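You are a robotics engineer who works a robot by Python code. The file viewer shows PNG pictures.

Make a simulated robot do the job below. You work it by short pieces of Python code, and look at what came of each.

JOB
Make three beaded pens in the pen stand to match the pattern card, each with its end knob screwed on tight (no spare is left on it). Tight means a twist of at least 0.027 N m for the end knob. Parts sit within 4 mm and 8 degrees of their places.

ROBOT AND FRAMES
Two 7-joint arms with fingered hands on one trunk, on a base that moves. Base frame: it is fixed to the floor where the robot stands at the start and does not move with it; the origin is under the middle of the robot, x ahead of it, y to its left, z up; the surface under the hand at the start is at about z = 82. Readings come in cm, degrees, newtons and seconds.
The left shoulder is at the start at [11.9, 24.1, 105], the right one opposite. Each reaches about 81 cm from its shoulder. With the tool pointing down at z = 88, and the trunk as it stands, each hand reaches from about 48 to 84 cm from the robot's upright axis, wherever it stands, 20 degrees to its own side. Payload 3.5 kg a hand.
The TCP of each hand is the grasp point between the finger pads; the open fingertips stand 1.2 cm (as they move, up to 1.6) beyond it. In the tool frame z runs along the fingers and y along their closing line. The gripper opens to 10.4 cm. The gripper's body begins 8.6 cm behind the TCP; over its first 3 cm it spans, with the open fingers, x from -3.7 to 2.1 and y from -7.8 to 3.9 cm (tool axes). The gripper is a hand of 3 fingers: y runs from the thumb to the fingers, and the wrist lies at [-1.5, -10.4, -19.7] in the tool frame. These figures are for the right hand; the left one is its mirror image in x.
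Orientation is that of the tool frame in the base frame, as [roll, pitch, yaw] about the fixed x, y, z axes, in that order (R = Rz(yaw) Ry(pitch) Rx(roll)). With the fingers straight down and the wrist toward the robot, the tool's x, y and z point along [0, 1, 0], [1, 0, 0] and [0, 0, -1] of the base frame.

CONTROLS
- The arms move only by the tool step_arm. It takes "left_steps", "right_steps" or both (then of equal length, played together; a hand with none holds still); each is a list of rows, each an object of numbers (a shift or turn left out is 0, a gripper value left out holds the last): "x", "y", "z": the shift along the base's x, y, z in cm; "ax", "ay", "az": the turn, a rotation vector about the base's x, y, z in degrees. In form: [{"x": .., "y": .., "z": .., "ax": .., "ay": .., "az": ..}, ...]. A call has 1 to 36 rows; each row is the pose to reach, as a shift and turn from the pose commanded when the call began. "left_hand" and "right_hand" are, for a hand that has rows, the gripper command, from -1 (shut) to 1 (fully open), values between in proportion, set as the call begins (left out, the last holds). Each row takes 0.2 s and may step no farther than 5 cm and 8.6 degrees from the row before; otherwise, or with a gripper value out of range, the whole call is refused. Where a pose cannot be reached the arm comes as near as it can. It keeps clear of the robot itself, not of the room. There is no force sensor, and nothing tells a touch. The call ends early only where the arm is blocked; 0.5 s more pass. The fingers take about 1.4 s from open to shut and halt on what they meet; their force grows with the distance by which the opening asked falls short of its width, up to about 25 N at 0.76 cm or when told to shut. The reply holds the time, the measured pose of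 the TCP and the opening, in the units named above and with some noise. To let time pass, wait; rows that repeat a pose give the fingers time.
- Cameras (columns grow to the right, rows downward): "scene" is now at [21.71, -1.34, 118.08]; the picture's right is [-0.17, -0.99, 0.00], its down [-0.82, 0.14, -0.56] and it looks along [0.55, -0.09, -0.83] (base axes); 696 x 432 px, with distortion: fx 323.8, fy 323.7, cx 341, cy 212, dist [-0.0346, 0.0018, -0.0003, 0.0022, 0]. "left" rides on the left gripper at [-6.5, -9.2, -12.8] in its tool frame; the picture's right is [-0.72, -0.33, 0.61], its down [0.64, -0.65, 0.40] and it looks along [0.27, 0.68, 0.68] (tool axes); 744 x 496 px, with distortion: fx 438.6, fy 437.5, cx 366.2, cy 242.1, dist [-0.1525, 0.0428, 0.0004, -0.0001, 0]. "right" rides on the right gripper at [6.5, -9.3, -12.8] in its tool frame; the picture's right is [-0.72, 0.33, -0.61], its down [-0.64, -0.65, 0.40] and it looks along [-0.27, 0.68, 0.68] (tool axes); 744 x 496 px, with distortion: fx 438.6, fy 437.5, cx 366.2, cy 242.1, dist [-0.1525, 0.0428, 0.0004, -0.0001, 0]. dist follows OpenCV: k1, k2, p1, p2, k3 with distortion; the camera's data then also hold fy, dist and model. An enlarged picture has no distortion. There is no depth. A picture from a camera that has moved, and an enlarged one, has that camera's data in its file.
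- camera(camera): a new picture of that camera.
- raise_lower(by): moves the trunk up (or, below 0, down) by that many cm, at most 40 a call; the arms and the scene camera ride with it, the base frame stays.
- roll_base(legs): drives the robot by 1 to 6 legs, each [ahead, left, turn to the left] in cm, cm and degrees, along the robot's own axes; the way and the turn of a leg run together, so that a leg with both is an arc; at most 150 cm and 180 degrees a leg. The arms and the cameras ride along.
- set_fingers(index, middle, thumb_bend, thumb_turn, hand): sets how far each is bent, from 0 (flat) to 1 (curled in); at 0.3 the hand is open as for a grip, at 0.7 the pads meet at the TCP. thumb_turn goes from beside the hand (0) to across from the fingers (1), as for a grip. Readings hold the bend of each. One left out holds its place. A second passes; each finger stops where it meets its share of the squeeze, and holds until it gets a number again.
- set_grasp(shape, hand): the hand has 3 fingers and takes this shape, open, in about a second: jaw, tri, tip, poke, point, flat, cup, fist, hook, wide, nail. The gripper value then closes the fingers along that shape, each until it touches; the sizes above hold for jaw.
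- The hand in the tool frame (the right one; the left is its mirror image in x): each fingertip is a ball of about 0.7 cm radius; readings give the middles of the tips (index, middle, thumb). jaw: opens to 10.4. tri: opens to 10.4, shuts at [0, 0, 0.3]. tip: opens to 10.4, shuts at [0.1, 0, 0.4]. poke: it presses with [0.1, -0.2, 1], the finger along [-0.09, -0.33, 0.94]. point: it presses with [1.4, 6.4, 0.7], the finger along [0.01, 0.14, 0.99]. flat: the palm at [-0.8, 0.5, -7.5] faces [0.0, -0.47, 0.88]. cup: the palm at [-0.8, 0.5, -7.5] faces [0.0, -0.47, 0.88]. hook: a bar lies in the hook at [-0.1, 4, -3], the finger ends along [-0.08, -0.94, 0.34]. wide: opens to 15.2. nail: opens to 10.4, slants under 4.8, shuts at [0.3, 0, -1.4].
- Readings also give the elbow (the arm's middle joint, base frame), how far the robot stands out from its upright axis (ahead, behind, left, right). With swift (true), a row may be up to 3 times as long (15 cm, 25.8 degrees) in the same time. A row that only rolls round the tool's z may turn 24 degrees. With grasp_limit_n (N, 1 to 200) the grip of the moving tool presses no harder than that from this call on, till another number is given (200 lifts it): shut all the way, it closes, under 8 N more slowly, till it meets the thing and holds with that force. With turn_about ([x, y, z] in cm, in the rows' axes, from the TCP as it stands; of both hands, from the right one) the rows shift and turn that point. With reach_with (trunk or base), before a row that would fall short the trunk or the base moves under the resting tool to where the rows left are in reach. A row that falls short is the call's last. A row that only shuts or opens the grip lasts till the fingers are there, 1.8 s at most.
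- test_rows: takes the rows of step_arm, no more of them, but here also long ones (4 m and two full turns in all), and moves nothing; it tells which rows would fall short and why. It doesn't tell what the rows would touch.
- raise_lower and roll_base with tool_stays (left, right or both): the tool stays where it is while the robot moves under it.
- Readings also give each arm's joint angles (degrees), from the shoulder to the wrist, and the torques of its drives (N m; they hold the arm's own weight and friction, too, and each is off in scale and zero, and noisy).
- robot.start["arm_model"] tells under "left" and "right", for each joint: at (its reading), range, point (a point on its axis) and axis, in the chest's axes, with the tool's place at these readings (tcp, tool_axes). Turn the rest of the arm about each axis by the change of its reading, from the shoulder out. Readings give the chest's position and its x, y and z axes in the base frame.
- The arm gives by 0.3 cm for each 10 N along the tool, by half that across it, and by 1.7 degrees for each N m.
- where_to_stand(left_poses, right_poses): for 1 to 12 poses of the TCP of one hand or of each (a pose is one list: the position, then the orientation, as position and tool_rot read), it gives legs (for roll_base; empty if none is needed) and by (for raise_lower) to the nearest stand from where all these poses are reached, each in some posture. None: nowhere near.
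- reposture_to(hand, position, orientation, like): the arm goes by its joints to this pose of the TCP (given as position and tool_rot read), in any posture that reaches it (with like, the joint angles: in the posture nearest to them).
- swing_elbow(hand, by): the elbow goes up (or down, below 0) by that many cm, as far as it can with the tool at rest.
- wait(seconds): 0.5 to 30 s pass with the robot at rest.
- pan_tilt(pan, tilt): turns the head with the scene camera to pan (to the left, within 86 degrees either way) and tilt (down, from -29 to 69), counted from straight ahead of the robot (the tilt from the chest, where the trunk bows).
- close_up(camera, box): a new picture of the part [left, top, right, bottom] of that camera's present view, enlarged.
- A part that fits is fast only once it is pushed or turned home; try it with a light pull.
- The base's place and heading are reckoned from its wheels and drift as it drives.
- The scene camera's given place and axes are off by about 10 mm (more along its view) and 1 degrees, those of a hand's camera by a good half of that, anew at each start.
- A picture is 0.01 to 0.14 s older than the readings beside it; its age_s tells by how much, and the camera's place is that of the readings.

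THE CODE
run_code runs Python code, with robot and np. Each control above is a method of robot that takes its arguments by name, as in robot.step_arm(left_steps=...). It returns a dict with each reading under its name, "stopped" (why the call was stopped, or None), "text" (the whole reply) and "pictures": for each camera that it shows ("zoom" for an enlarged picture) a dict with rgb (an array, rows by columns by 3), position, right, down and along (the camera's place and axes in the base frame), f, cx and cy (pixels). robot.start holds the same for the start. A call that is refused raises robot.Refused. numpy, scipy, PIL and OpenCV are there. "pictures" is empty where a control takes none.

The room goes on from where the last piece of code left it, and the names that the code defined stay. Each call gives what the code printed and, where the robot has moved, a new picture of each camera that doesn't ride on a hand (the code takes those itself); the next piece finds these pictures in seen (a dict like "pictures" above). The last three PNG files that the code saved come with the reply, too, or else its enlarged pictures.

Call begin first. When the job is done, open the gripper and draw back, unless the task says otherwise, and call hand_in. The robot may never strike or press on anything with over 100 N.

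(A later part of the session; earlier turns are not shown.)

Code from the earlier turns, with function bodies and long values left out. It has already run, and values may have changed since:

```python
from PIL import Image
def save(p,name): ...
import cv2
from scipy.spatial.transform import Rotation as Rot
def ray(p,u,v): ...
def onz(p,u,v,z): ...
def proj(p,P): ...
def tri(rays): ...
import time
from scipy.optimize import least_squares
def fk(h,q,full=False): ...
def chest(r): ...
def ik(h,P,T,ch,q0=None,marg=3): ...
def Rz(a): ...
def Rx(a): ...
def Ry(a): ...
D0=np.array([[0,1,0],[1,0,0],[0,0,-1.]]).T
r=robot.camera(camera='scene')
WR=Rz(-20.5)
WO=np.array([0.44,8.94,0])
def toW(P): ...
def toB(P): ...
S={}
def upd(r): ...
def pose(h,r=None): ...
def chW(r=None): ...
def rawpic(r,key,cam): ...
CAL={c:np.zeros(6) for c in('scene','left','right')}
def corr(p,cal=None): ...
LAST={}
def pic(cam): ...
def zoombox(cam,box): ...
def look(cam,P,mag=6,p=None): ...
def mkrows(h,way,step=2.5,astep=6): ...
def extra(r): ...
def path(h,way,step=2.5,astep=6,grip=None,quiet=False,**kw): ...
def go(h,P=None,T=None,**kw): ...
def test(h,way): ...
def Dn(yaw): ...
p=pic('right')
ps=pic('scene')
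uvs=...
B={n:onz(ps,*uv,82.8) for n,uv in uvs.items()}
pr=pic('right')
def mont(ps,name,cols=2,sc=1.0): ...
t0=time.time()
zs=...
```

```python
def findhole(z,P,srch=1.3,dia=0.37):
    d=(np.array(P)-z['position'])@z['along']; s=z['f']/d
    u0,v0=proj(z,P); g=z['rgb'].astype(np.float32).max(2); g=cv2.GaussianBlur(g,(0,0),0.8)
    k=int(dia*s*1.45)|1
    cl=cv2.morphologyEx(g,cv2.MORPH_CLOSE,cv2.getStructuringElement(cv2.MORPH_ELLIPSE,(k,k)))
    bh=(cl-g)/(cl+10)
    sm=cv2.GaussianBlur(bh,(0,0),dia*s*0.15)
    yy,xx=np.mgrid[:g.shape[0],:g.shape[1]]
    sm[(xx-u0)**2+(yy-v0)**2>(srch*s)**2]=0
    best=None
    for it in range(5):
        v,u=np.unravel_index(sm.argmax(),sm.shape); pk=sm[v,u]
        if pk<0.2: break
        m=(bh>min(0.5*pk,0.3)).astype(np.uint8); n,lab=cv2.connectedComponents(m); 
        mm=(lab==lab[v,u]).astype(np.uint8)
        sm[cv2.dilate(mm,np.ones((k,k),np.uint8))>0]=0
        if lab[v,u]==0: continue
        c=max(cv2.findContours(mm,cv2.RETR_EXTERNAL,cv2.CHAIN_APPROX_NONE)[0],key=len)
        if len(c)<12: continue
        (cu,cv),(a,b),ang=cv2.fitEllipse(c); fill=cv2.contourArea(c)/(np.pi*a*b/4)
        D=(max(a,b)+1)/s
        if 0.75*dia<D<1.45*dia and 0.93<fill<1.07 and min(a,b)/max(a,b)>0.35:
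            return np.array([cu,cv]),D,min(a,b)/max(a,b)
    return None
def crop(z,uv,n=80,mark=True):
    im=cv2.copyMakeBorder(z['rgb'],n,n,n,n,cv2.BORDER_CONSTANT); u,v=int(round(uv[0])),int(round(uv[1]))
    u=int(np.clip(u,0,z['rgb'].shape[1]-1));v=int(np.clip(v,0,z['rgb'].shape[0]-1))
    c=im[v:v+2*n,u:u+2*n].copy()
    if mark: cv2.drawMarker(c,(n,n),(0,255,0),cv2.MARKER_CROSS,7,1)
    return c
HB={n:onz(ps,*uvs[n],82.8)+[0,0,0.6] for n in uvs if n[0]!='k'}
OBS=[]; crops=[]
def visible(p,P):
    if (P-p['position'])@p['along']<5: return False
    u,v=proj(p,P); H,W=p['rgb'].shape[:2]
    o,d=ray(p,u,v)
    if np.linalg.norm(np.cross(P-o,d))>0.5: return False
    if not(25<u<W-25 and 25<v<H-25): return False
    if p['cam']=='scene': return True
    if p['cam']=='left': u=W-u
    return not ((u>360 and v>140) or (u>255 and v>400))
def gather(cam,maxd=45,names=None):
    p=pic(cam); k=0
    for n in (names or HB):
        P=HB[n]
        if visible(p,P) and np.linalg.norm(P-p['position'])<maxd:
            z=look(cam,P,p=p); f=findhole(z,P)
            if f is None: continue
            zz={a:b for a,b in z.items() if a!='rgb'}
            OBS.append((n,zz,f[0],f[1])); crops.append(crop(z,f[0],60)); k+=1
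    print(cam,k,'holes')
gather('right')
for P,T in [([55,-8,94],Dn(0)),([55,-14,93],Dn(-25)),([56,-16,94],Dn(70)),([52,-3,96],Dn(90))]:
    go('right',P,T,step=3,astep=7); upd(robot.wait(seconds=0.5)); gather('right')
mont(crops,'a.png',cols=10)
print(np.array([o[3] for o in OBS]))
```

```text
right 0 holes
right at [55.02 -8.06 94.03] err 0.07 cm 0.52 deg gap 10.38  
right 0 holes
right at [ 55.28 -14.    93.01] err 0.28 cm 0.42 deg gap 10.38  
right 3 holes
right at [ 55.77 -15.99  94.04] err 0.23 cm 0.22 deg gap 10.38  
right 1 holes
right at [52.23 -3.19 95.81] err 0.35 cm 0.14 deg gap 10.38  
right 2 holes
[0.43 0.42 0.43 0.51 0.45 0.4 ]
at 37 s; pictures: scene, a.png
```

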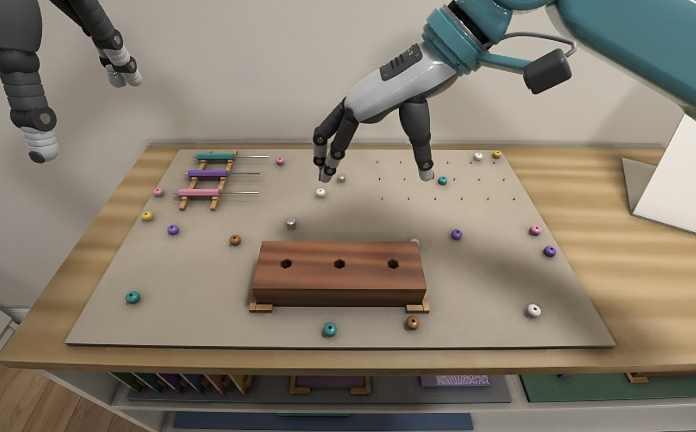

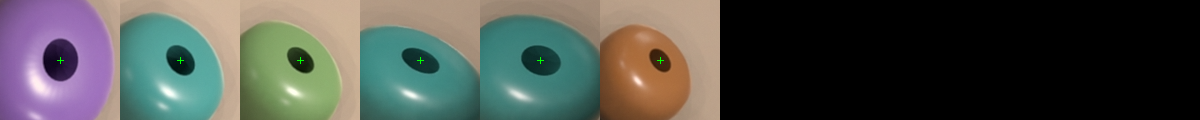

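```python
p=pic('right'); zs=[]
im=p['rgb'].copy()
for n in HB:
    if visible(p,HB[n]):
        z=look('right',HB[n],p=p); f=findhole(z,HB[n],srch=2.5,dia=0.42); print(n,proj(z,HB[n]),f); zs.append(z)
        cv2.drawMarker(im,tuple(int(a) for a in proj(p,HB[n])),(0,255,0),cv2.MARKER_CROSS,7,1)
mont(zs,'a.png',cols=3,sc=0.5); Image.fromarray(im).save('b.png')
```

```text
teal1 [378.54 256.51] (array([346.23, 220.28]), np.float64(0.41940957062372564), 0.5080039794534823)
teal3 [385.86 258.2 ] (array([410.23, 194.12]), np.float64(0.4475415679933328), 0.7201019661675581)
br1 [371.37 252.36] (array([329.64, 176.97]), np.float64(0.3965916124452919), 0.6414430383085004)
at 37 s; pictures: a.png, b.png
```

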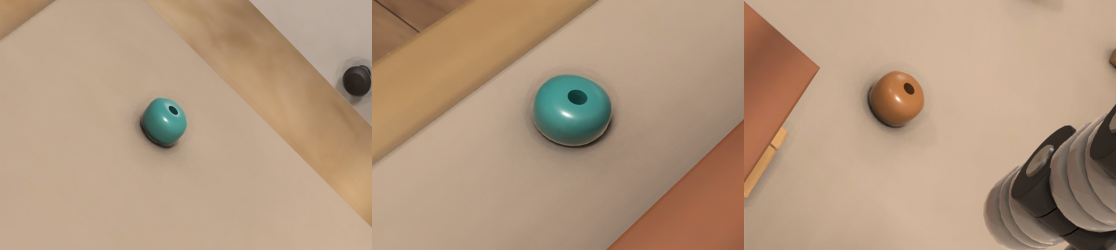

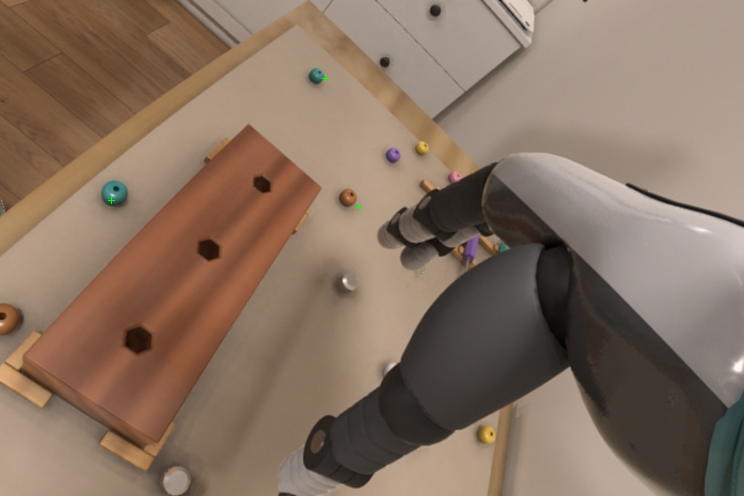

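```python
def gather(cam,maxd=48,names=None,srch=2.6):
    p=pic(cam); k=0
    for n in (names or HB):
        P=HB[n]
        if visible(p,P) and np.linalg.norm(P-p['position'])<maxd:
            z=look(cam,P,p=p); f=findhole(z,P,srch=srch,dia=0.42)
            if f is None: continue
            zz={a:b for a,b in z.items() if a!='rgb'}
            OBS.append((n,zz,f[0],f[1])); crops.append(crop(z,f[0],50)); k+=1
    print(cam,k,'holes')
OBS.clear();crops.clear()
gather('right')
for P,T in [([58,-14,93],Dn(75)),([58,-18,97],Dn(35)),([54,-8,95],Dn(5)),([55,-14,93],Dn(-25)),([55,-22,97],Dn(-10)@Rx(-22)),([52,-20,100],Dn(20)@Ry(20))]:
    print(test('right',[(P,T)]).split('\n')[0])
    go('right',P,T,step=3,astep=7); upd(robot.wait(seconds=0.8)); gather('right')
mont(crops,'a.png',cols=12)
print(np.array([o[3] for o in OBS]))
```

```text
right 3 holes
every row is in reach
right at [ 57.87 -13.92  93.18] err 0.24 cm 0.33 deg gap 10.38  
right 3 holes
every row is in reach
right at [ 57.96 -17.9   97.  ] err 0.11 cm 0.10 deg gap 10.38  
right 3 holes
every row is in reach
right at [53.95 -8.25 95.03] err 0.25 cm 0.20 deg gap 10.38  
right 3 holes
every row is in reach
right at [ 55.08 -14.03  93.17] err 0.19 cm 0.14 deg gap 10.38  
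right 3 holes
every row is in reach
right at [ 55.11 -21.87  96.74] err 0.31 cm 0.41 deg gap 10.38  
right 5 holes
every row is in reach
right at [ 51.92 -20.14 100.08] err 0.18 cm 0.39 deg gap 10.38  
right 2 holes
[0.42 0.45 0.4  0.42 0.51 0.42 0.42 0.45 0.4  0.48 0.44 0.45 0.43 0.41 0.42 0.41 0.48 0.38 0.44 0.44 0.39 0.43]
at 51 s; pictures: scene, a.png
```

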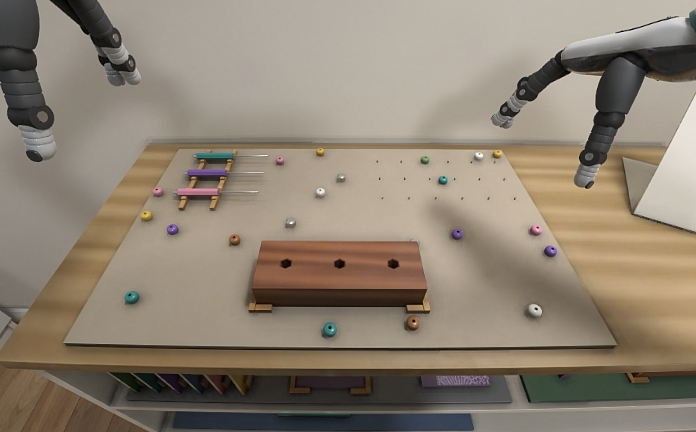

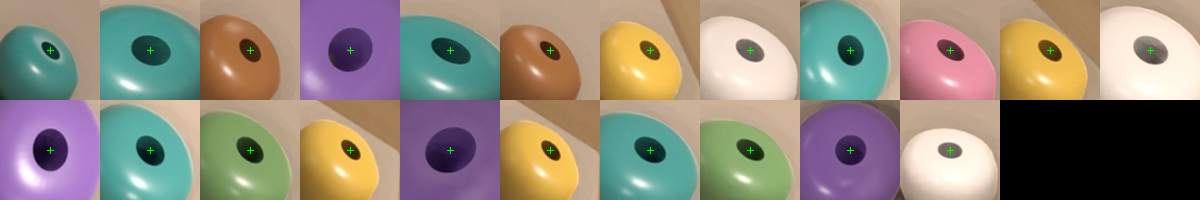

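```python
go('right',[50,-24,104],Dn(20),step=3,astep=7)
upd(robot.wait(seconds=0.5))
crops.clear()
gather('scene',maxd=90)
for P,T in [([54,18,100],Dn(-20)),([54,14,95],Dn(10)),([56,20,96],Dn(-30)@Rx(-20)),([58,22,95],Dn(-65)),([58,8,96],Dn(-85)),([56,4,97],Dn(-45)),([52,22,100],Dn(-20)@Ry(-20))]:
    print(test('left',[(P,T)]).split('\n')[0])
    go('left',P,T,step=3,astep=7); upd(robot.wait(seconds=0.8)); gather('left')
mont(crops,'a.png',cols=12)
```

```text
right at [ 49.73 -24.08 103.98] err 0.28 cm 0.25 deg gap 10.38  
scene 18 holes
every row is in reach
left at [ 53.95  17.84 100.09] err 0.19 cm 0.22 deg gap 10.37  
left 4 holes
every row is in reach
left at [54.12 14.13 94.94] err 0.19 cm 0.17 deg gap 10.37  
left 4 holes
every row is in reach
left at [56.1  20.02 96.09] err 0.14 cm 0.57 deg gap 10.37  
left 4 holes
every row is in reach
left at [57.94 21.88 94.98] err 0.14 cm 0.32 deg gap 10.37  
left 3 holes
every row is in reach
left at [58.03  7.9  96.01] err 0.10 cm 0.14 deg gap 10.37  
left 4 holes
every row is in reach
left at [55.92  4.14 96.92] err 0.18 cm 0.30 deg gap 10.37  
left 3 holes
every row is in reach
left at [52.02 22.02 99.94] err 0.07 cm 0.47 deg gap 10.37  
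left 2 holes
at 69 s; pictures: scene, a.png
```

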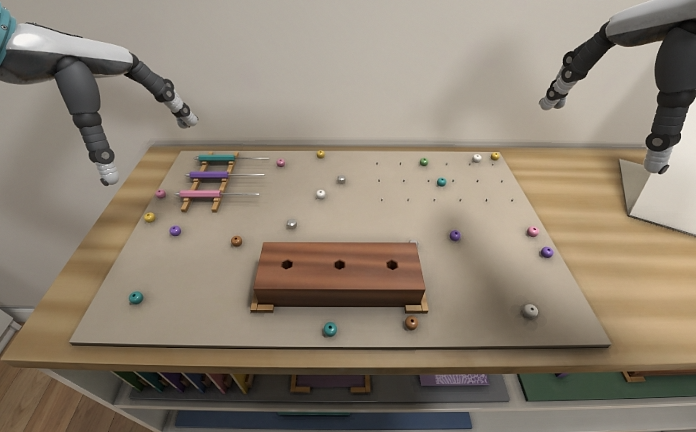

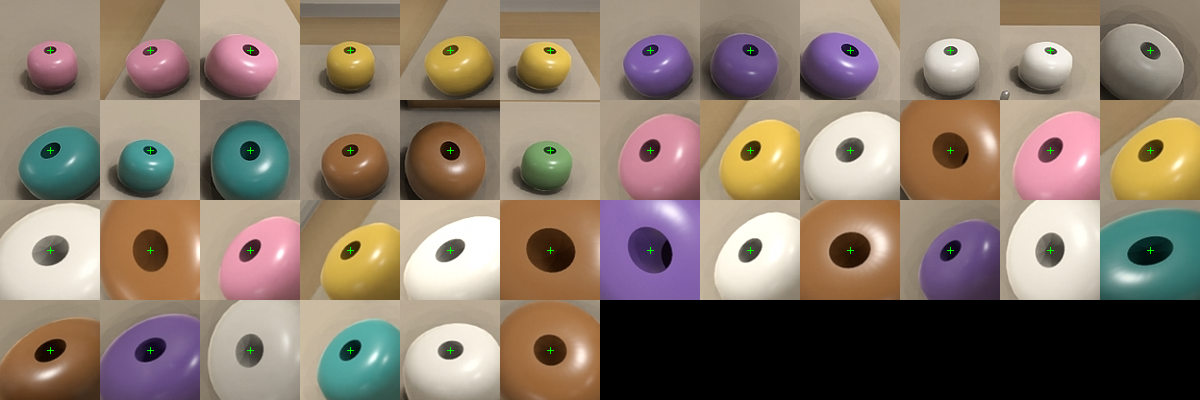

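```python
def bundle(OBS,common=True):
    names=sorted({o[0] for o in OBS}); cams=['scene','left','right']
    x0=np.r_[np.concatenate([CAL[c] for c in cams]),np.concatenate([HB[n] for n in names])]
    def f(x,rep=False):
        out=[]
        for n,z,uv,D in OBS:
            i=cams.index(z['cam']); q=corr(z,x[6*i:6*i+6]); j=names.index(n); P=x[18+3*j:21+3*j]-q['position']
            d=P@q['along']
            out+=[(P@q['right']-(uv[0]-q['cx'])/q['f']*d)/0.02,(P@q['down']-(uv[1]-q['cy'])/q['f']*d)/0.02]
        if rep: return np.array(out).reshape(-1,2)*0.02
        for i in range(3): out+=list(x[6*i:6*i+3]/0.02)+list(x[6*i+3:6*i+6]/1.0)
        zs=x[20::3]
        if common: out+=list((zs-np.median(zs))/0.03)
        return np.array(out)
    s=least_squares(f,x0,loss='soft_l1',x_scale=np.r_[np.tile([.01,.01,.01,.3,.3,.3],3),np.full(3*len(names),.3)])
    res=f(s.x,True); sd=np.sqrt(np.diag(np.linalg.inv(s.jac.T@s.jac)))
    for i,c in enumerate(cams):
        rr=res[[o[1]['cam']==c for o in OBS]]
        print(c,np.degrees(s.x[6*i:6*i+3]),s.x[6*i+3:6*i+6],'sd',np.degrees(sd[6*i:6*i+3]),sd[6*i+3:6*i+6],'rms mm %.2f max %.2f'%(10*rr.std(),10*abs(rr).max()))
    return {c:s.x[6*i:6*i+6] for i,c in enumerate(cams)},{n:s.x[18+3*j:21+3*j] for j,n in enumerate(names)},res
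cal,pts,res=bundle(OBS)
for n in pts: print(n,pts[n],sum(o[0]==n for o in OBS))
```

```text
scene [-0.2  -0.68 -1.  ] [-0.31  0.66  0.18] sd [0.08 0.08 0.04] [0.08 0.09 0.05] rms mm 4.46 max 27.12
left [-0.07  0.03 -0.54] [ 0.41 -0.22 -0.54] sd [0.08 0.08 0.07] [0.06 0.05 0.03] rms mm 0.20 max 0.64
right [ 0.34 -0.77 -0.02] [ 0.15 -0.36 -0.7 ] sd [0.09 0.08 0.08] [0.06 0.06 0.03] rms mm 1.41 max 8.39
br1 [51.84 16.11 84.1 ] 8
br2 [39.88 -7.69 84.06] 2
green [ 71.75 -14.25  84.11] 3
pink1 [70.87 12.51 84.11] 5
pink2 [61.84 31.7  84.1 ] 1
pink3 [ 54.71 -28.02  84.1 ] 1
pur1 [53.58 25.92 84.13] 2
pur2 [ 53.71 -16.04  84.04] 7
pur3 [ 50.79 -28.54  84.1 ] 1
teal1 [42.26 26.78 84.11] 2
teal2 [ 65.99 -16.43  84.1 ] 5
teal3 [38.88  1.9  84.08] 4
wh1 [62.22  4.48 84.09] 11
wh2 [ 73.28 -27.3   84.1 ] 2
wh3 [ 41.57 -22.52  84.1 ] 1
yel1 [73.78  5.25 84.1 ] 6
yel2 [56.28 31.14 84.1 ] 1
yel3 [ 74.03 -28.34  84.1 ] 2
at 69 s; pictures: none, as the robot has not moved
```

```python
for o,e in zip(OBS,res):
    if abs(e).max()>0.06: print(o[0],o[1]['cam'],e)
OBS[:]=[o for o,e in zip(OBS,res) if not(o[0] in('yel3',))]
CAL.update(cal); HB.update(pts)
ps=pic('scene'); HB['yel3']=onz(ps,495,153,84.1); HB['wh2']=onz(ps,477,156,84.1)
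gather('scene',maxd=90,srch=0.9)
cal,pts,res=bundle(OBS)
for o,e in zip(OBS,res):
    if abs(e).max()>0.06: print(o[0],o[1]['cam'],e)
for n in pts: print(n,pts[n],sum(o[0]==n for o in OBS))
```

```text
teal3 right [-0.14  0.02]
br1 right [-0.07 -0.  ]
teal3 right [ 0.17 -0.01]
br1 right [ 0.14 -0.05]
yel1 right [ 0.12 -0.02]
pink1 right [-0.06  0.13]
yel1 right [-0.04  0.14]
wh1 right [-0.11  0.14]
wh2 right [-0.84 -0.01]
wh2 scene [ 2.71 -0.  ]
pur2 left [-0.06  0.02]
scene 18 holes
scene [-0.23 -0.67 -0.97] [-0.31  0.64  0.15] sd [0.07 0.09 0.04] [0.08 0.07 0.04] rms mm 0.08 max 0.29
left [-0.05  0.05 -0.52] [ 0.4  -0.21 -0.53] sd [0.08 0.08 0.07] [0.06 0.05 0.03] rms mm 0.21 max 0.67
right [ 0.41 -0.76  0.02] [ 0.13 -0.31 -0.68] sd [0.09 0.1  0.08] [0.06 0.06 0.03] rms mm 4.89 max 29.28
teal3 right [-0.15  0.01]
pur2 right [ 0.   -0.07]
teal3 right [ 0.15 -0.01]
br1 right [ 0.15 -0.05]
yel1 right [ 0.11 -0.01]
pink1 right [-0.06  0.14]
yel1 right [-0.04  0.15]
wh1 right [-0.11  0.13]
wh2 right [-2.93 -1.28]
pur2 left [-0.07  0.03]
br1 [51.84 16.11 84.1 ] 9
br2 [39.87 -7.7  84.04] 3
green [ 71.72 -14.26  84.12] 4
pink1 [70.87 12.5  84.1 ] 6
pink2 [61.85 31.71 84.1 ] 2
pink3 [ 54.68 -28.04  84.1 ] 2
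pur1 [53.58 25.92 84.15] 3
pur2 [ 53.7  -16.03  84.04] 8
pur3 [ 50.76 -28.55  84.1 ] 2
teal1 [42.26 26.79 84.11] 3
teal2 [ 65.97 -16.44  84.11] 6
teal3 [38.87  1.9  84.06] 5
wh1 [62.22  4.48 84.09] 12
wh2 [ 73.17 -24.62  84.1 ] 3
wh3 [ 41.54 -22.53  84.1 ] 2
yel1 [73.76  5.24 84.1 ] 7
yel2 [56.3  31.15 84.1 ] 2
yel3 [ 73.98 -28.38  84.1 ] 1
at 69 s; pictures: 214_zoom.png, 215_zoom.png, 216_zoom.png
```

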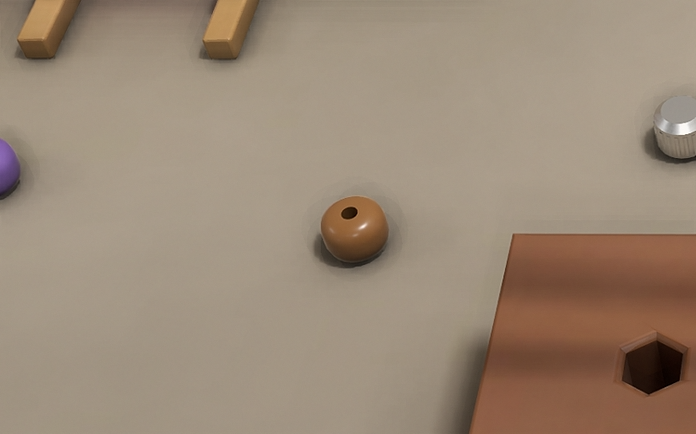

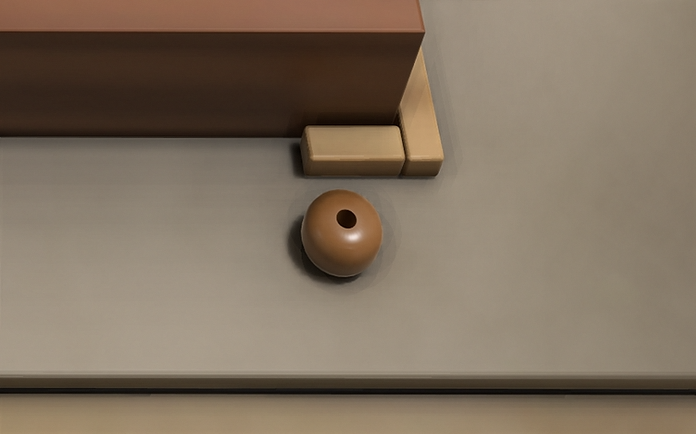

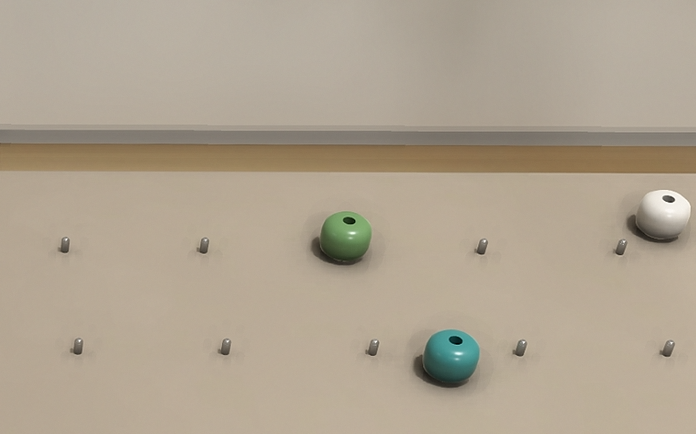

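```python
OBS[:]=[o for o in OBS if not(o[0]=='wh2' and o[1]['cam']=='right')]
cal,pts,res=bundle(OBS); CAL.update(cal); HB.update(pts)
for o,e in zip(OBS,res):
    if o[1]['cam']!='scene': print(o[0],o[1]['cam'],e*10,np.round(o[1]['raw']['position'],2),np.round(o[1]['raw']['along'],4).tolist(),o[1]['age_s'])
```

```text
scene [-0.22 -0.74 -0.98] [-0.25  0.66  0.17] sd [0.07 0.08 0.04] [0.08 0.07 0.04] rms mm 0.07 max 0.25
left [-0.09  0.04 -0.54] [ 0.41 -0.23 -0.54] sd [0.08 0.08 0.07] [0.06 0.05 0.03] rms mm 0.21 max 0.64
right [ 0.36 -0.71 -0.05] [ 0.11 -0.35 -0.7 ] sd [0.09 0.09 0.08] [0.06 0.06 0.03] rms mm 0.65 max 1.63
teal1 right [-0.2  0.1] [ 45.89 -12.33 108.71] [0.2709, 0.6854, -0.6759] 0.044
teal3 right [-1.63  0.23] [ 45.89 -12.33 108.71] [0.2709, 0.6854, -0.6759] 0.044
br1 right [-0.75 -0.  ] [ 45.89 -12.33 108.71] [0.2709, 0.6854, -0.6759] 0.044
pur2 right [ 0.07 -0.56] [ 49.33 -21.35 105.99] [0.4318, 0.5944, -0.6785] 0.031
teal3 right [ 1.49 -0.09] [ 49.33 -21.35 105.99] [0.4318, 0.5944, -0.6785] 0.031
br1 right [ 1.5  -0.48] [ 49.33 -21.35 105.99] [0.4318, 0.5944, -0.6785] 0.031
yel1 right [ 1.11 -0.16] [ 46.84 -17.9  109.89] [0.7137, 0.1716, -0.6791] 0.027
wh1 right [ 0.53 -0.24] [ 46.84 -17.9  109.89] [0.7137, 0.1716, -0.6791] 0.027
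teal2 right [-0.01 -0.1 ] [ 46.84 -17.9  109.89] [0.7137, 0.1716, -0.6791] 0.027
pink1 right [-0.58  1.25] [ 44.34  -2.49 108.  ] [0.7047, -0.2123, -0.6771] 0.024
yel1 right [-0.45  1.38] [ 44.34  -2.49 108.  ] [0.7047, -0.2123, -0.6771] 0.024
wh1 right [-1.05  1.36] [ 44.34  -2.49 108.  ] [0.7047, -0.2123, -0.6771] 0.024
pur2 right [0.08 0.14] [ 49.45  -4.22 105.83] [0.5074, -0.5323, -0.6777] 0.054
teal2 right [ 0.41 -0.1 ] [ 49.45  -4.22 105.83] [0.5074, -0.5323, -0.6777] 0.054
green right [ 0.29 -0.17] [ 49.45  -4.22 105.83] [0.5074, -0.5323, -0.6777] 0.054
pur2 right [-0.08 -0.19] [ 43.06 -13.22 105.44] [0.8261, -0.4172, -0.3789] 0.051
teal2 right [-0.03  0.14] [ 43.06 -13.22 105.44] [0.8261, -0.4172, -0.3789] 0.051
green right [0.01 0.26] [ 43.06 -13.22 105.44] [0.8261, -0.4172, -0.3789] 0.051
pur2 right [-0.02  0.1 ] [ 42.74 -21.68 114.38] [0.648, 0.2079, -0.7327] 0.048
wh1 right [-0.04 -0.17] [ 42.74 -21.68 114.38] [0.648, 0.2079, -0.7327] 0.048
pink1 left [ 0.02 -0.06] [ 43.08  14.85 112.95] [0.7327, 0.0187, -0.6805] 0.049
yel1 left [ 0.12 -0.12] [ 43.08  14.85 112.95] [0.7327, 0.0187, -0.6805] 0.049
wh1 left [ 0.22 -0.22] [ 43.08  14.85 112.95] [0.7327, 0.0187, -0.6805] 0.049
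br1 left [ 0.4  -0.12] [ 43.08  14.85 112.95] [0.7327, 0.0187, -0.6805] 0.049
pink1 left [ 0.15 -0.08] [ 45.91   6.   107.78] [0.6294, 0.3813, -0.6771] 0.046
yel1 left [0.19 0.12] [ 45.91   6.   107.78] [0.6294, 0.3813, -0.6771] 0.046
wh1 left [ 0.02 -0.01] [ 45.91   6.   107.78] [0.6294, 0.3813, -0.6771] 0.046
br1 left [ 0.07 -0.34] [ 45.91   6.   107.78] [0.6294, 0.3813, -0.6771] 0.046
pink1 left [-0.34  0.09] [ 41.43  20.71 105.04] [0.889, -0.1983, -0.4126] 0.042
yel1 left [-0.23  0.12] [ 41.43  20.71 105.04] [0.889, -0.1983, -0.4126] 0.042
wh1 left [-0.15  0.21] [ 41.43  20.71 105.04] [0.889, -0.1983, -0.4126] 0.042
br1 left [-0.11 -0.06] [ 41.43  20.71 105.04] [0.889, -0.1983, -0.4126] 0.042
pur1 left [0.03 0.23] [ 48.03  27.45 107.68] [0.5345, -0.5081, -0.6754] 0.038
wh1 left [-0.38  0.08] [ 48.03  27.45 107.68] [0.5345, -0.5081, -0.6754] 0.038
br1 left [-0.09  0.09] [ 48.03  27.45 107.68] [0.5345, -0.5081, -0.6754] 0.038
pur2 left [-0.13 -0.11] [ 50.82  16.6  108.78] [0.3254, -0.6574, -0.6797] 0.035
wh1 left [-0.05  0.01] [ 50.82  16.6  108.78] [0.3254, -0.6574, -0.6797] 0.035
teal3 left [ 0.18 -0.14] [ 50.82  16.6  108.78] [0.3254, -0.6574, -0.6797] 0.035
br2 left [-0.02 -0.16] [ 50.82  16.6  108.78] [0.3254, -0.6574, -0.6797] 0.035
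pur2 left [-0.64  0.3 ] [ 44.75   6.08 109.87] [0.6715, -0.2935, -0.6804] 0.032
wh1 left [ 0.23 -0.18] [ 44.75   6.08 109.87] [0.6715, -0.2935, -0.6804] 0.032
teal2 left [0.14 0.34] [ 44.75   6.08 109.87] [0.6715, -0.2935, -0.6804] 0.032
wh1 left [ 0.03 -0.08] [ 42.72  23.46 114.22] [0.6495, -0.2149, -0.7294] 0.028
br1 left [-0.1   0.44] [ 42.72  23.46 114.22] [0.6495, -0.2149, -0.7294] 0.028
at 69 s; pictures: none, as the robot has not moved
```

```python
pl=pic('left'); ps=pic('scene')
zl=look('left',[66,22,84.5],mag=3,p=pl); zs_=look('scene',[66,22,84.5],mag=5,p=ps)
save(zl,'a.png'); save(zs_,'b.png'); save(pl,'c.png')
```

```text
at 69 s; pictures: a.png, b.png, c.png
```

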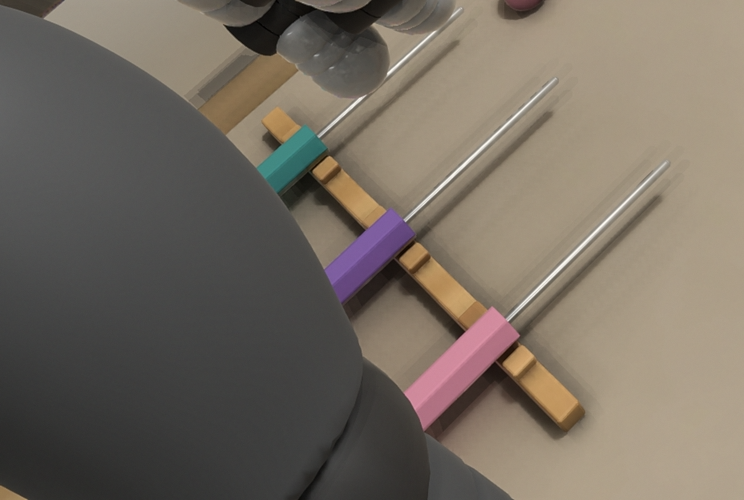

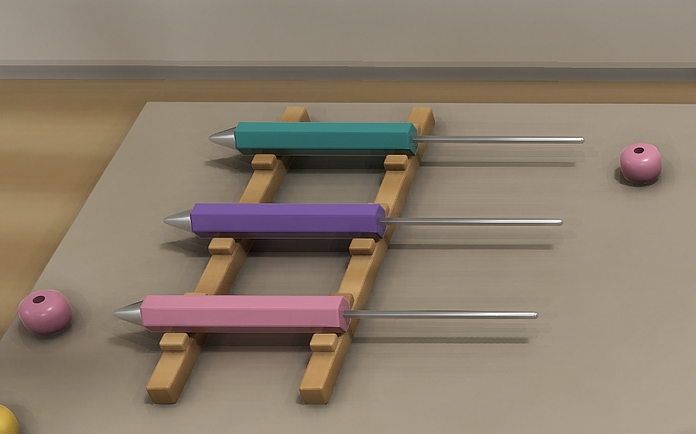

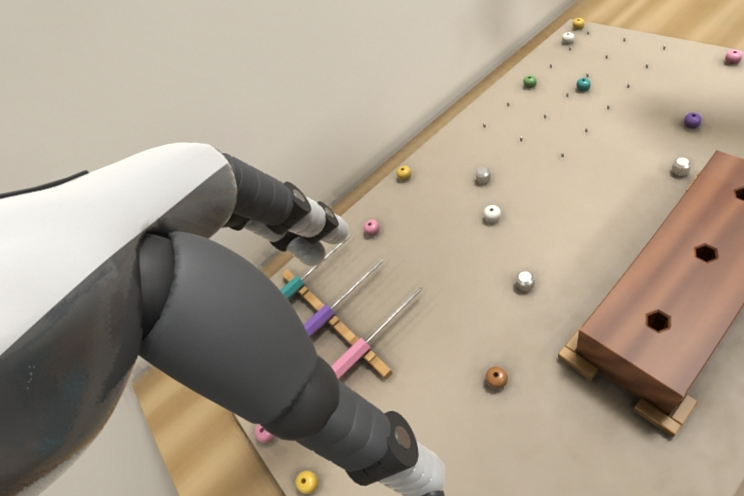

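```python
PEN={}
for n,a,b,c,d,e in [('pink',(668,161),(537,315),(507,321),(345,314),(114,315)),('purple',(556,79),(561,222),(406,220),(381,221),(164,221)),('teal',(461,10),(584,140),(318,136),(413,139),(209,139))]:
    P1,e1=tri([ray(zl,*a),ray(zs_,*b)]); P2,e2=tri([ray(zl,*c),ray(zs_,*d)]); P3=onz(zs_,*e,(P1[2]+P2[2])/2)
    PEN[n]=(P1,P2,P3); print(n,P1,P2,P3,np.array(e1),np.array(e2))
H0=[tri([ray(pl,658,321),ray(ps,287,265)])[0],tri([ray(pl,707,253),ray(ps,340,265)])[0]]
H0.append(2*H0[1]-H0[0]); print(H0)
hz=[look('scene',h,p=ps) for h in H0]+[look('left',h,p=pl) for h in H0[:2]]
mont([crop(z,proj(z,h),100,False) for z,h in zip(hz,H0+H0[:2])],'a.png',cols=3,sc=2)
print([np.round(proj(z,h)) for z,h in zip(hz,H0+H0[:2])])
```

```text
pink [61.23 14.45 84.29] [61.03 20.88 84.37] [60.85 28.65 84.33] [0.01 0.01] [0. 0.]
purple [66.2  14.57 84.29] [65.91 20.94 84.47] [65.82 28.76 84.38] [0. 0.] [0.01 0.01]
teal [71.27 14.67 84.18] [70.92 21.08 84.43] [70.88 28.92 84.3 ] [0.04 0.04] [0.02 0.02]
[array([45.45,  7.41, 86.92]), array([45.55,  0.87, 86.95]), array([45.64, -5.66, 86.98])]
[array([351., 214.]), array([348., 216.]), array([347., 217.]), array([358., 242.]), array([510., 249.])]
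at 69 s; pictures: a.png
```

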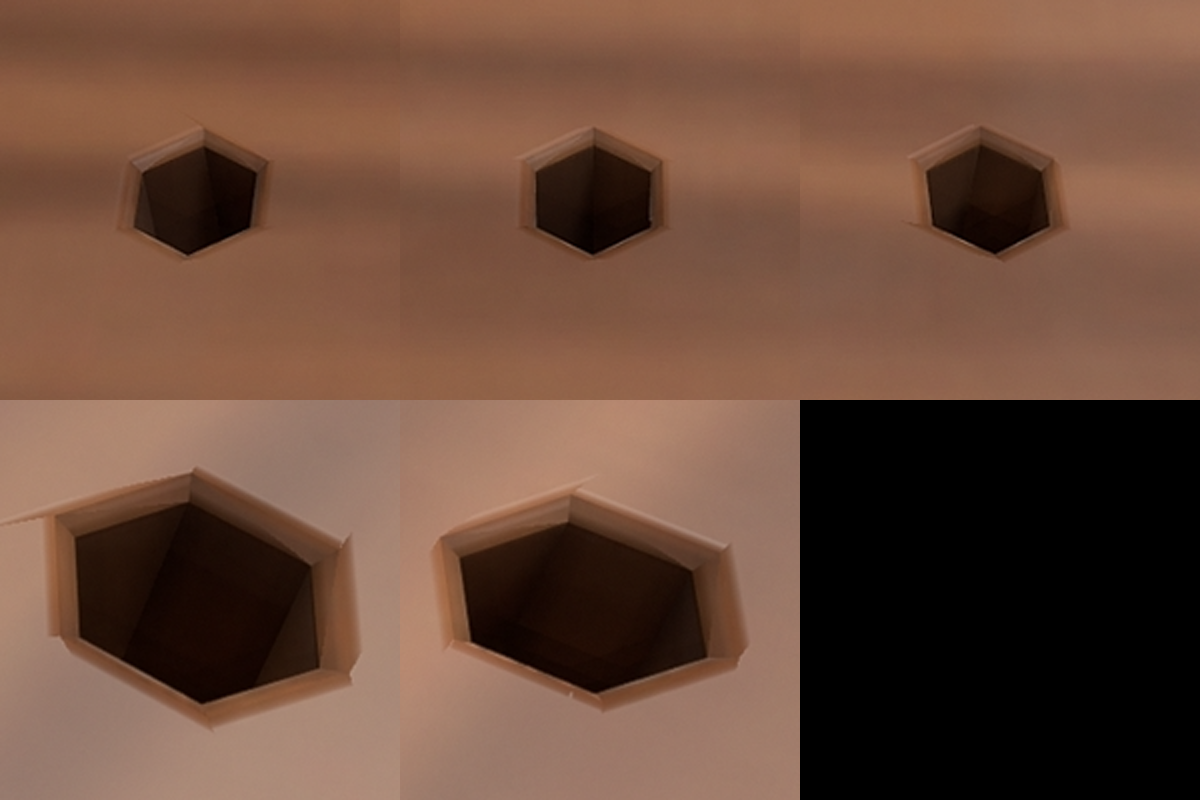

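```python
def unc(z,h,x,y): 
    c=np.round(proj(z,h)); return c[0]+(x-200.5)/2, c[1]+(y-200.5)/2
cs=[(196.5,199.8),(193.8,199.7),(188.2,198.8),(196,202.2),(183,207)]
HOLE=[]
for i in range(2):
    P,e=tri([ray(hz[i],*unc(hz[i],H0[i],*cs[i])),ray(hz[3+i],*unc(hz[3+i],H0[i],*cs[3+i]))]); print(P,np.array(e)); HOLE.append(P)
HOLE.append(onz(hz[2],*unc(hz[2],H0[2],*cs[2]),HOLE[1][2])); print(HOLE)
V=np.array([onz(hz[3],*unc(hz[3],H0[0],*v),HOLE[0][2]) for v in [(188,102),(312,166),(319,267),(202,303),(79,237),(76,138)]])-HOLE[0]
print(V,np.linalg.norm(V,axis=1),np.degrees(np.arctan2(V[:,1],V[:,0])))
# stand corners, mat corner
print('stand near-left top',tri([ray(pl,683,398),ray(ps,254,289)]),'far-left',tri([ray(pl,580,331),ray(ps,263,243)]),'far right',tri([ray(pl,717,152),ray(ps,415,242)]))
print('mat far right',tri([ray(pl,572,19),ray(ps,498,151)]))
print('pen width',onz(zl,491,308,84.35),onz(zl,519,336,84.35))
print('wall foot',onz(zs_,300,79,82.3),onz(zs_,300,66,82.3),'mat far edge',onz(zs_,500,103,82.8))
for n,a,b in[('k1',(525,278),(292,222)),('k2',(483,173),(341,178)),('k3',(682,163),(413,242))]: print(n,tri([ray(pl,*a),ray(ps,*b)]))
ks=[look('scene',P,p=ps) for P in([55.3,8.7,84],[66,1.2,84],[51.5,-9.5,84])]
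kl=[look('left',P,p=pl) for P in([55.3,8.7,84],[66,1.2,84],[51.5,-9.5,84])]
mont(ks+kl,'a.png',cols=3,sc=0.7)
```

```text
[45.46  7.45 86.94] [0.01 0.01]
[45.59  0.95 86.91] [0. 0.]
[array([45.46,  7.45, 86.94]), array([45.59,  0.95, 86.91]), array([45.72, -5.55, 86.91])]
[[ 0.37 -0.59  0.  ]
 [-0.32 -0.61  0.  ]
 [-0.67 -0.03  0.  ]
 [-0.34  0.57  0.  ]
 [ 0.35  0.59  0.  ]
 [ 0.69  0.01  0.  ]] [0.7  0.69 0.67 0.66 0.69 0.69] [ -57.96 -117.97 -177.57  120.74   59.49    0.61]
stand near-left top (array([41.91, 10.83, 86.93]), [np.float64(0.01582558679034539), np.float64(0.015825586790339786)]) far-left (array([48.77, 11.01, 87.03]), [np.float64(0.025727609500867363), np.float64(0.025727609500858867)]) far right (array([49.25, -8.82, 87.02]), [np.float64(0.1048208267583624), np.float64(0.1048208267583508)])
mat far right (array([ 75.87, -29.58,  83.31]), [np.float64(0.12267812342290094), np.float64(0.12267812342291466)])
pen width [61.7  20.95 84.35] [60.44 20.93 84.35]
wall foot [77.96 28.17 82.3 ] [78.94 28.47 82.3 ] mat far edge [75.7  19.11 82.8 ]
k1 (array([55.46,  8.4 , 83.89]), [np.float64(0.026565006389421764), np.float64(0.026565006389434636)])
k2 (array([66.09,  1.15, 83.95]), [np.float64(0.011822434047459874), np.float64(0.011822434047463913)])
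k3 (array([51.78, -9.4 , 84.03]), [np.float64(0.0652509055945903), np.float64(0.06525090559459511)])
at 69 s; pictures: a.png
```

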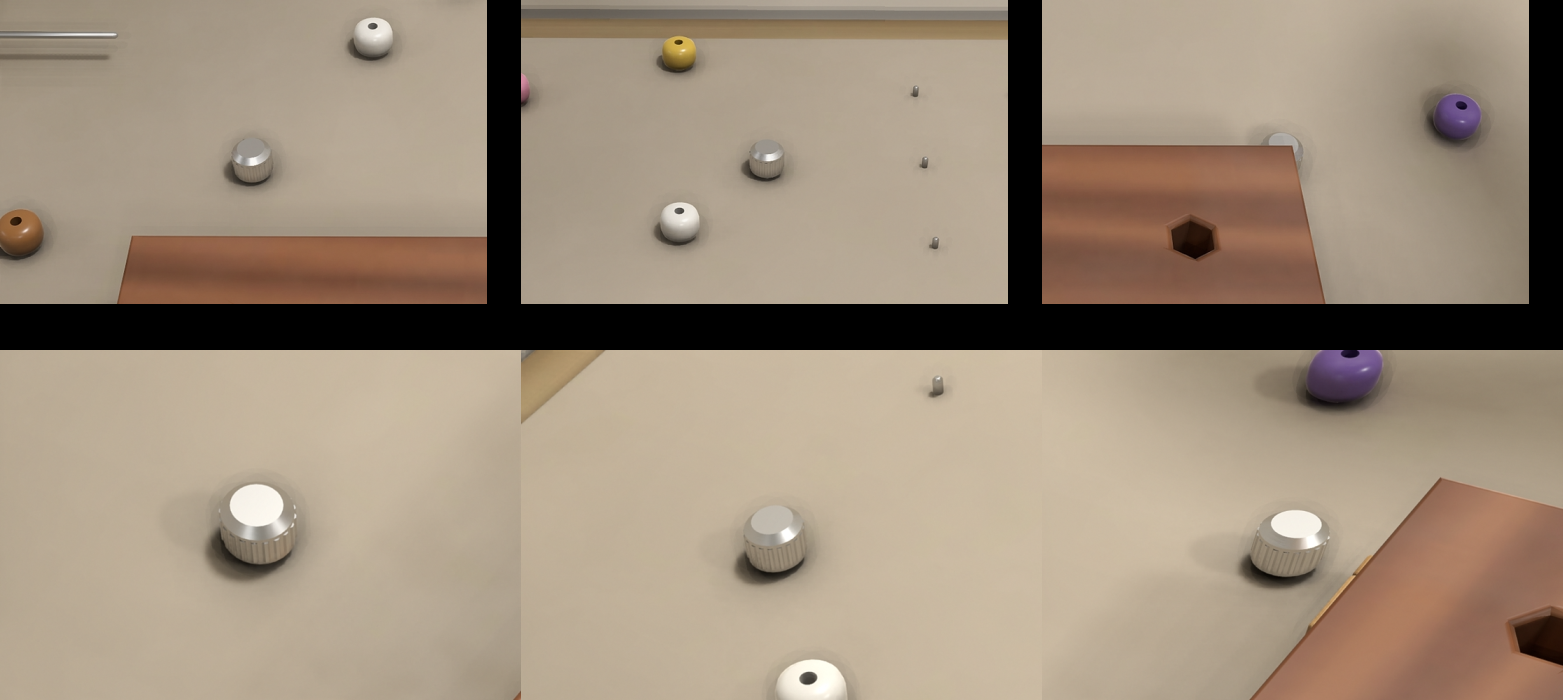

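```python
def grip(h,g,n=None,lim=None):
    a={h+'_steps':[dict(x=0.)]*(n or 1),h+'_hand':float(g)}
    if lim is not None: a['grasp_limit_n']=lim
    r=upd(robot.step_arm(**a)); return r
def tips(h): return np.array(S[h+'_fingertips'])
go('left',[50,5,102],Dn(-90),step=3,astep=7)
upd(robot.pan_tilt(pan=0,tilt=35))
ims=[]
for shape in('jaw','tip','tri'):
    upd(robot.set_grasp(shape=shape,hand='left'))
    for g in(-0.3,-0.5,-0.72,-1):
        grip('left',g); upd(robot.wait(seconds=0.5)); print(shape,g,S['left_finger_gap'],S['left_fingertips'],S['left_bend'])
        if g==-0.72:
            P,T=pose('left'); ims.append(look('scene',P+[0,2,4],mag=3)); ims.append(look('left',P,mag=2))
mont(ims,'a.png',cols=2,sc=0.8)
```

```text
left at [ 50.     5.01 101.97] err 0.03 cm 0.24 deg gap 10.37  
jaw -0.3 3.66 [[-0.64, 2.49, 0.38], [1.11, 2.48, 0.34], [0.0, -2.6, 0.28]] [0.56, 0.56, 0.56, 1.0]
jaw -0.5 2.67 [[-0.62, 1.97, 0.38], [1.08, 2.1, 0.37], [0.03, -2.12, 0.29]] [0.6, 0.59, 0.6, 1.0]
jaw -0.72 1.48 [[-0.58, 1.43, 0.41], [1.13, 1.44, 0.45], [-0.03, -1.51, 0.2]] [0.65, 0.64, 0.64, 1.0]
jaw -1 0.0 [[-0.6, 0.23, 0.39], [0.71, 0.1, 0.32], [0.09, -0.4, 0.21]] [0.71, 0.72, 0.7, 1.0]
tip -0.3 3.85 [[0.0, 2.47, 0.43], [0.89, -0.38, -4.71], [-0.02, -2.6, 0.25]] [0.56, 0.93, 0.55, 1.0]
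tip -0.5 2.7 [[0.03, 1.94, 0.39], [0.81, -0.47, -4.74], [-0.02, -2.09, 0.25]] [0.6, 0.93, 0.6, 1.0]
tip -0.72 1.48 [[-0.01, 1.35, 0.39], [0.95, -0.42, -4.69], [0.02, -1.52, 0.34]] [0.65, 0.93, 0.64, 1.0]
tip -1 0.02 [[-0.18, 0.3, 0.4], [0.89, -0.4, -5.49], [0.3, -0.43, 0.21]] [0.7, 0.98, 0.7, 1.0]
tri -0.3 3.7 [[-0.89, 2.49, 0.4], [0.94, 2.5, 0.41], [0.01, -2.61, 0.21]] [0.56, 0.56, 0.56, 1.0]
tri -0.5 2.75 [[-0.89, 1.97, 0.4], [0.87, 2.03, 0.39], [0.02, -2.15, 0.32]] [0.6, 0.6, 0.59, 1.0]
tri -0.72 1.37 [[-0.79, 1.42, 0.43], [0.87, 1.54, 0.43], [0.01, -1.49, 0.36]] [0.64, 0.64, 0.65, 1.0]
tri -1 0.0 [[-0.89, 0.35, 0.35], [0.77, 0.34, 0.28], [-0.1, -0.02, 0.13]] [0.7, 0.71, 0.7, 1.0]
at 98 s; pictures: scene, a.png
```

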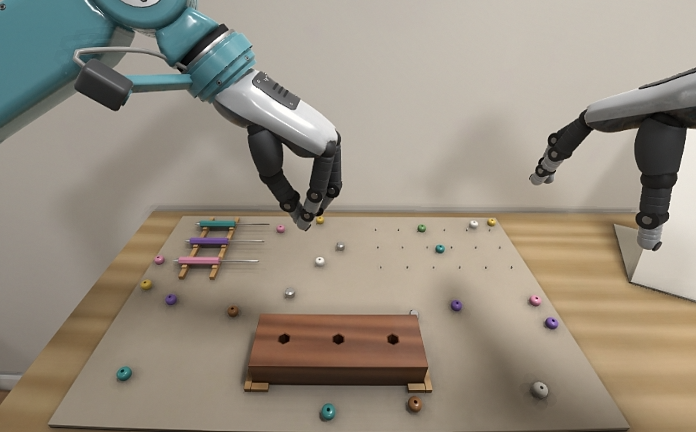

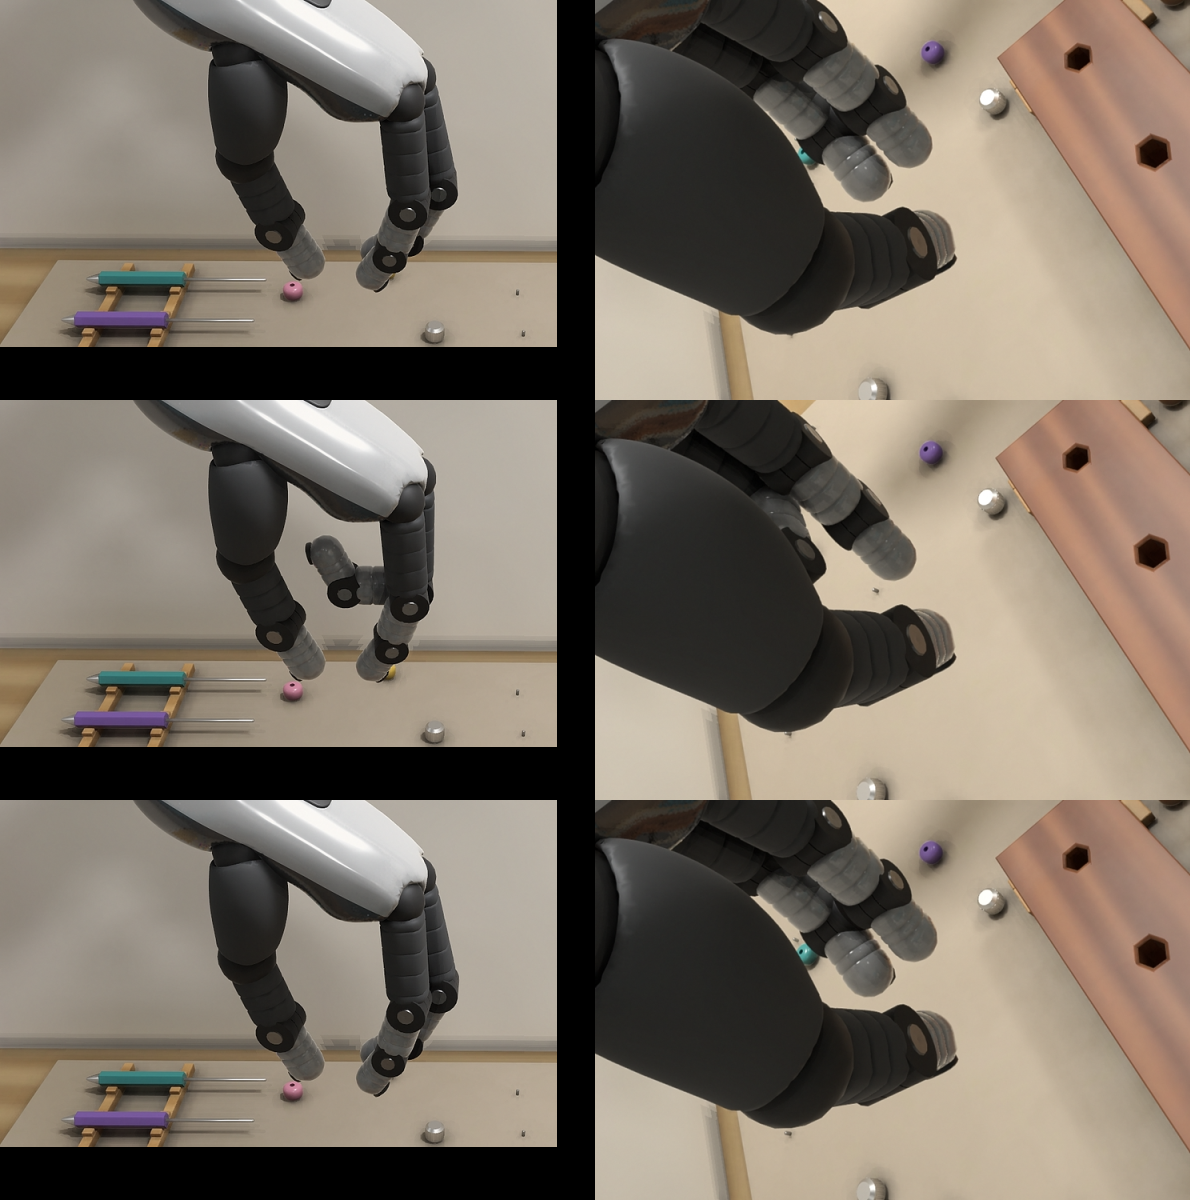

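```python
def gval(gap): return 2*gap/10.4-1
grip('left',gval(3.0))
def penpick(n,tilt=12):
    P1,P2,P3=PEN[n]; ax=P3-P1; ax[2]=0; ax/=np.linalg.norm(ax); yaw=np.degrees(np.arctan2(-ax[0],ax[1]))
    mid=(P1+P2+P3)/3; G=mid+ax*((P2-mid)@ax+2.75); G[2]=84.36
    T=Rz(yaw)@Rx(tilt)@D0
    return G-T@[0,0,0.35],T
Pp,Tp=penpick('pink'); print(Pp)
Tplace=Rz(1)@Rx(-78)@D0
for h in HOLE:
    print(test('left',[(Pp+[0,0,8],Tp),(Pp,Tp),(Pp+[0,0,16],Tp),(h+[4,6,16],Tplace),(h+[0,0,7],Tplace),(h+[0,0,2.5],Tplace)]))
Pt,Tt=penpick('teal');print(test('left',[(Pt+[0,0,8],Tt),(Pt,Tt)]))
upd(robot.pan_tilt(pan=0,tilt=45))
go('left',Pp+[0,0,6],Tp,step=3,astep=7)
go('left',Pp+[0,0,2.5],Tp,step=1)
print(S['left_fingertips'])
mont([look('scene',Pp,mag=6),look('left',Pp+[0,0,1],mag=2.5)],'a.png')
```

```text
[60.98 23.56 84.7 ]
every row is in reach
left fingertips at the last pose, as now bent (base frame): [[47.4, -1.4, 90.3], [47.6, -1.0, 88.6], [43.3, 0.4, 89.5]]
every row is in reach
left fingertips at the last pose, as now bent (base frame): [[45.3, -7.5, 90.3], [45.4, -7.2, 88.5], [41.2, -5.7, 89.4]]
every row is in reach
left fingertips at the last pose, as now bent (base frame): [[43.1, -13.6, 90.3], [43.3, -13.3, 88.5], [39.0, -11.9, 89.4]]
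every row is in reach
left fingertips at the last pose, as now bent (base frame): [[77.0, 4.8, 84.2], [77.6, 6.4, 84.6], [73.0, 7.1, 84.5]]
left at [60.9  23.59 90.67] err 0.09 cm 0.34 deg gap 3.0  
left at [60.9  23.36 87.39] err 0.29 cm 0.33 deg gap 3.0  
[[-0.87, 2.16, 0.37], [0.93, 2.14, 0.4], [-0.03, -2.26, 0.33]]
at 105 s; pictures: scene, a.png
```

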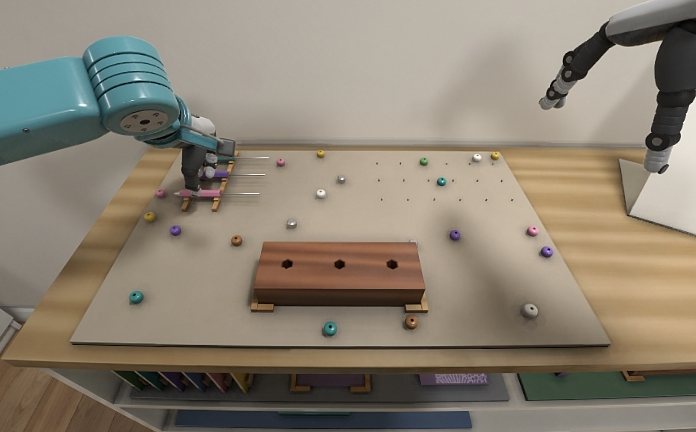

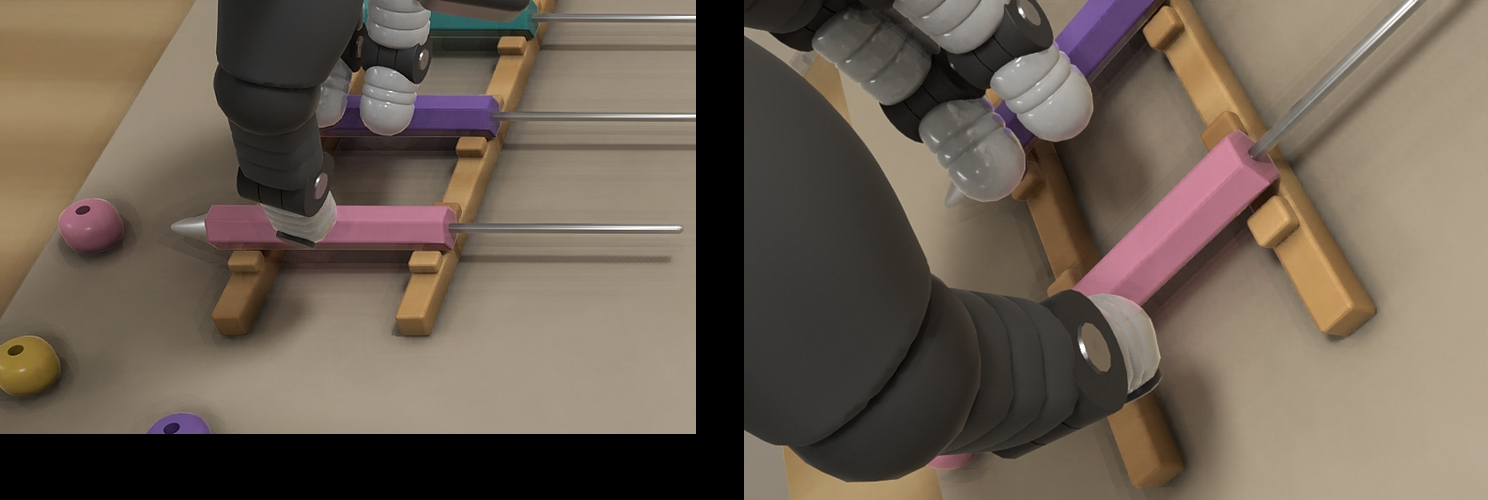

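```python
def settle(h,P,T=None,tol=0.04,n=4,verbose=False):
    P=np.array(P,float)
    for i in range(n):
        upd(robot.wait(seconds=0.5)); Pm,Tm=pose(h); e=np.linalg.norm(Pm-P)
        ea=0 if T is None else np.degrees(Rot.from_matrix(Tm@T.T).magnitude())
        if verbose: print(i,Pm-P,ea)
        if e<tol and ea<0.3: return
        go(h,P,T,quiet=True,step=0.8)
    if verbose: print('end',pose(h)[0]-P)
settle('left',Pp+[0,0,2.5],Tp,verbose=True)
z=look('left',PEN['pink'][1],mag=4); print(proj(z,PEN['pink'][1]))
go('left',Pp,Tp,step=0.6); settle('left',Pp,Tp,verbose=True)
mont([z,look('scene',Pp,mag=6),look('left',Pp+[0,0,0],mag=2.5)],'a.png')
```

```text
0 [-0.08 -0.21  0.18] 0.3324756338464403
1 [ 0.05 -0.05 -0.03] 0.33076476826640017
2 [ 0.06 -0.   -0.03] 0.5905149404393386
3 [0.01 0.19 0.05] 0.2818700529656585
end [ 0.1  -0.02 -0.02]
[362.35 243.01]
left at [60.93 23.7  84.73] err 0.15 cm 0.46 deg gap 3.0  
0 [-0.06  0.14  0.02] 0.495368741586202
1 [ 0.01 -0.18 -0.02] 0.4624669628480308
2 [-0.04 -0.07 -0.11] 0.35287459656827286
3 [ 0.05 -0.04  0.02] 0.4640066168155269
end [-0.04  0.03 -0.  ]
at 115 s; pictures: scene, a.png
```

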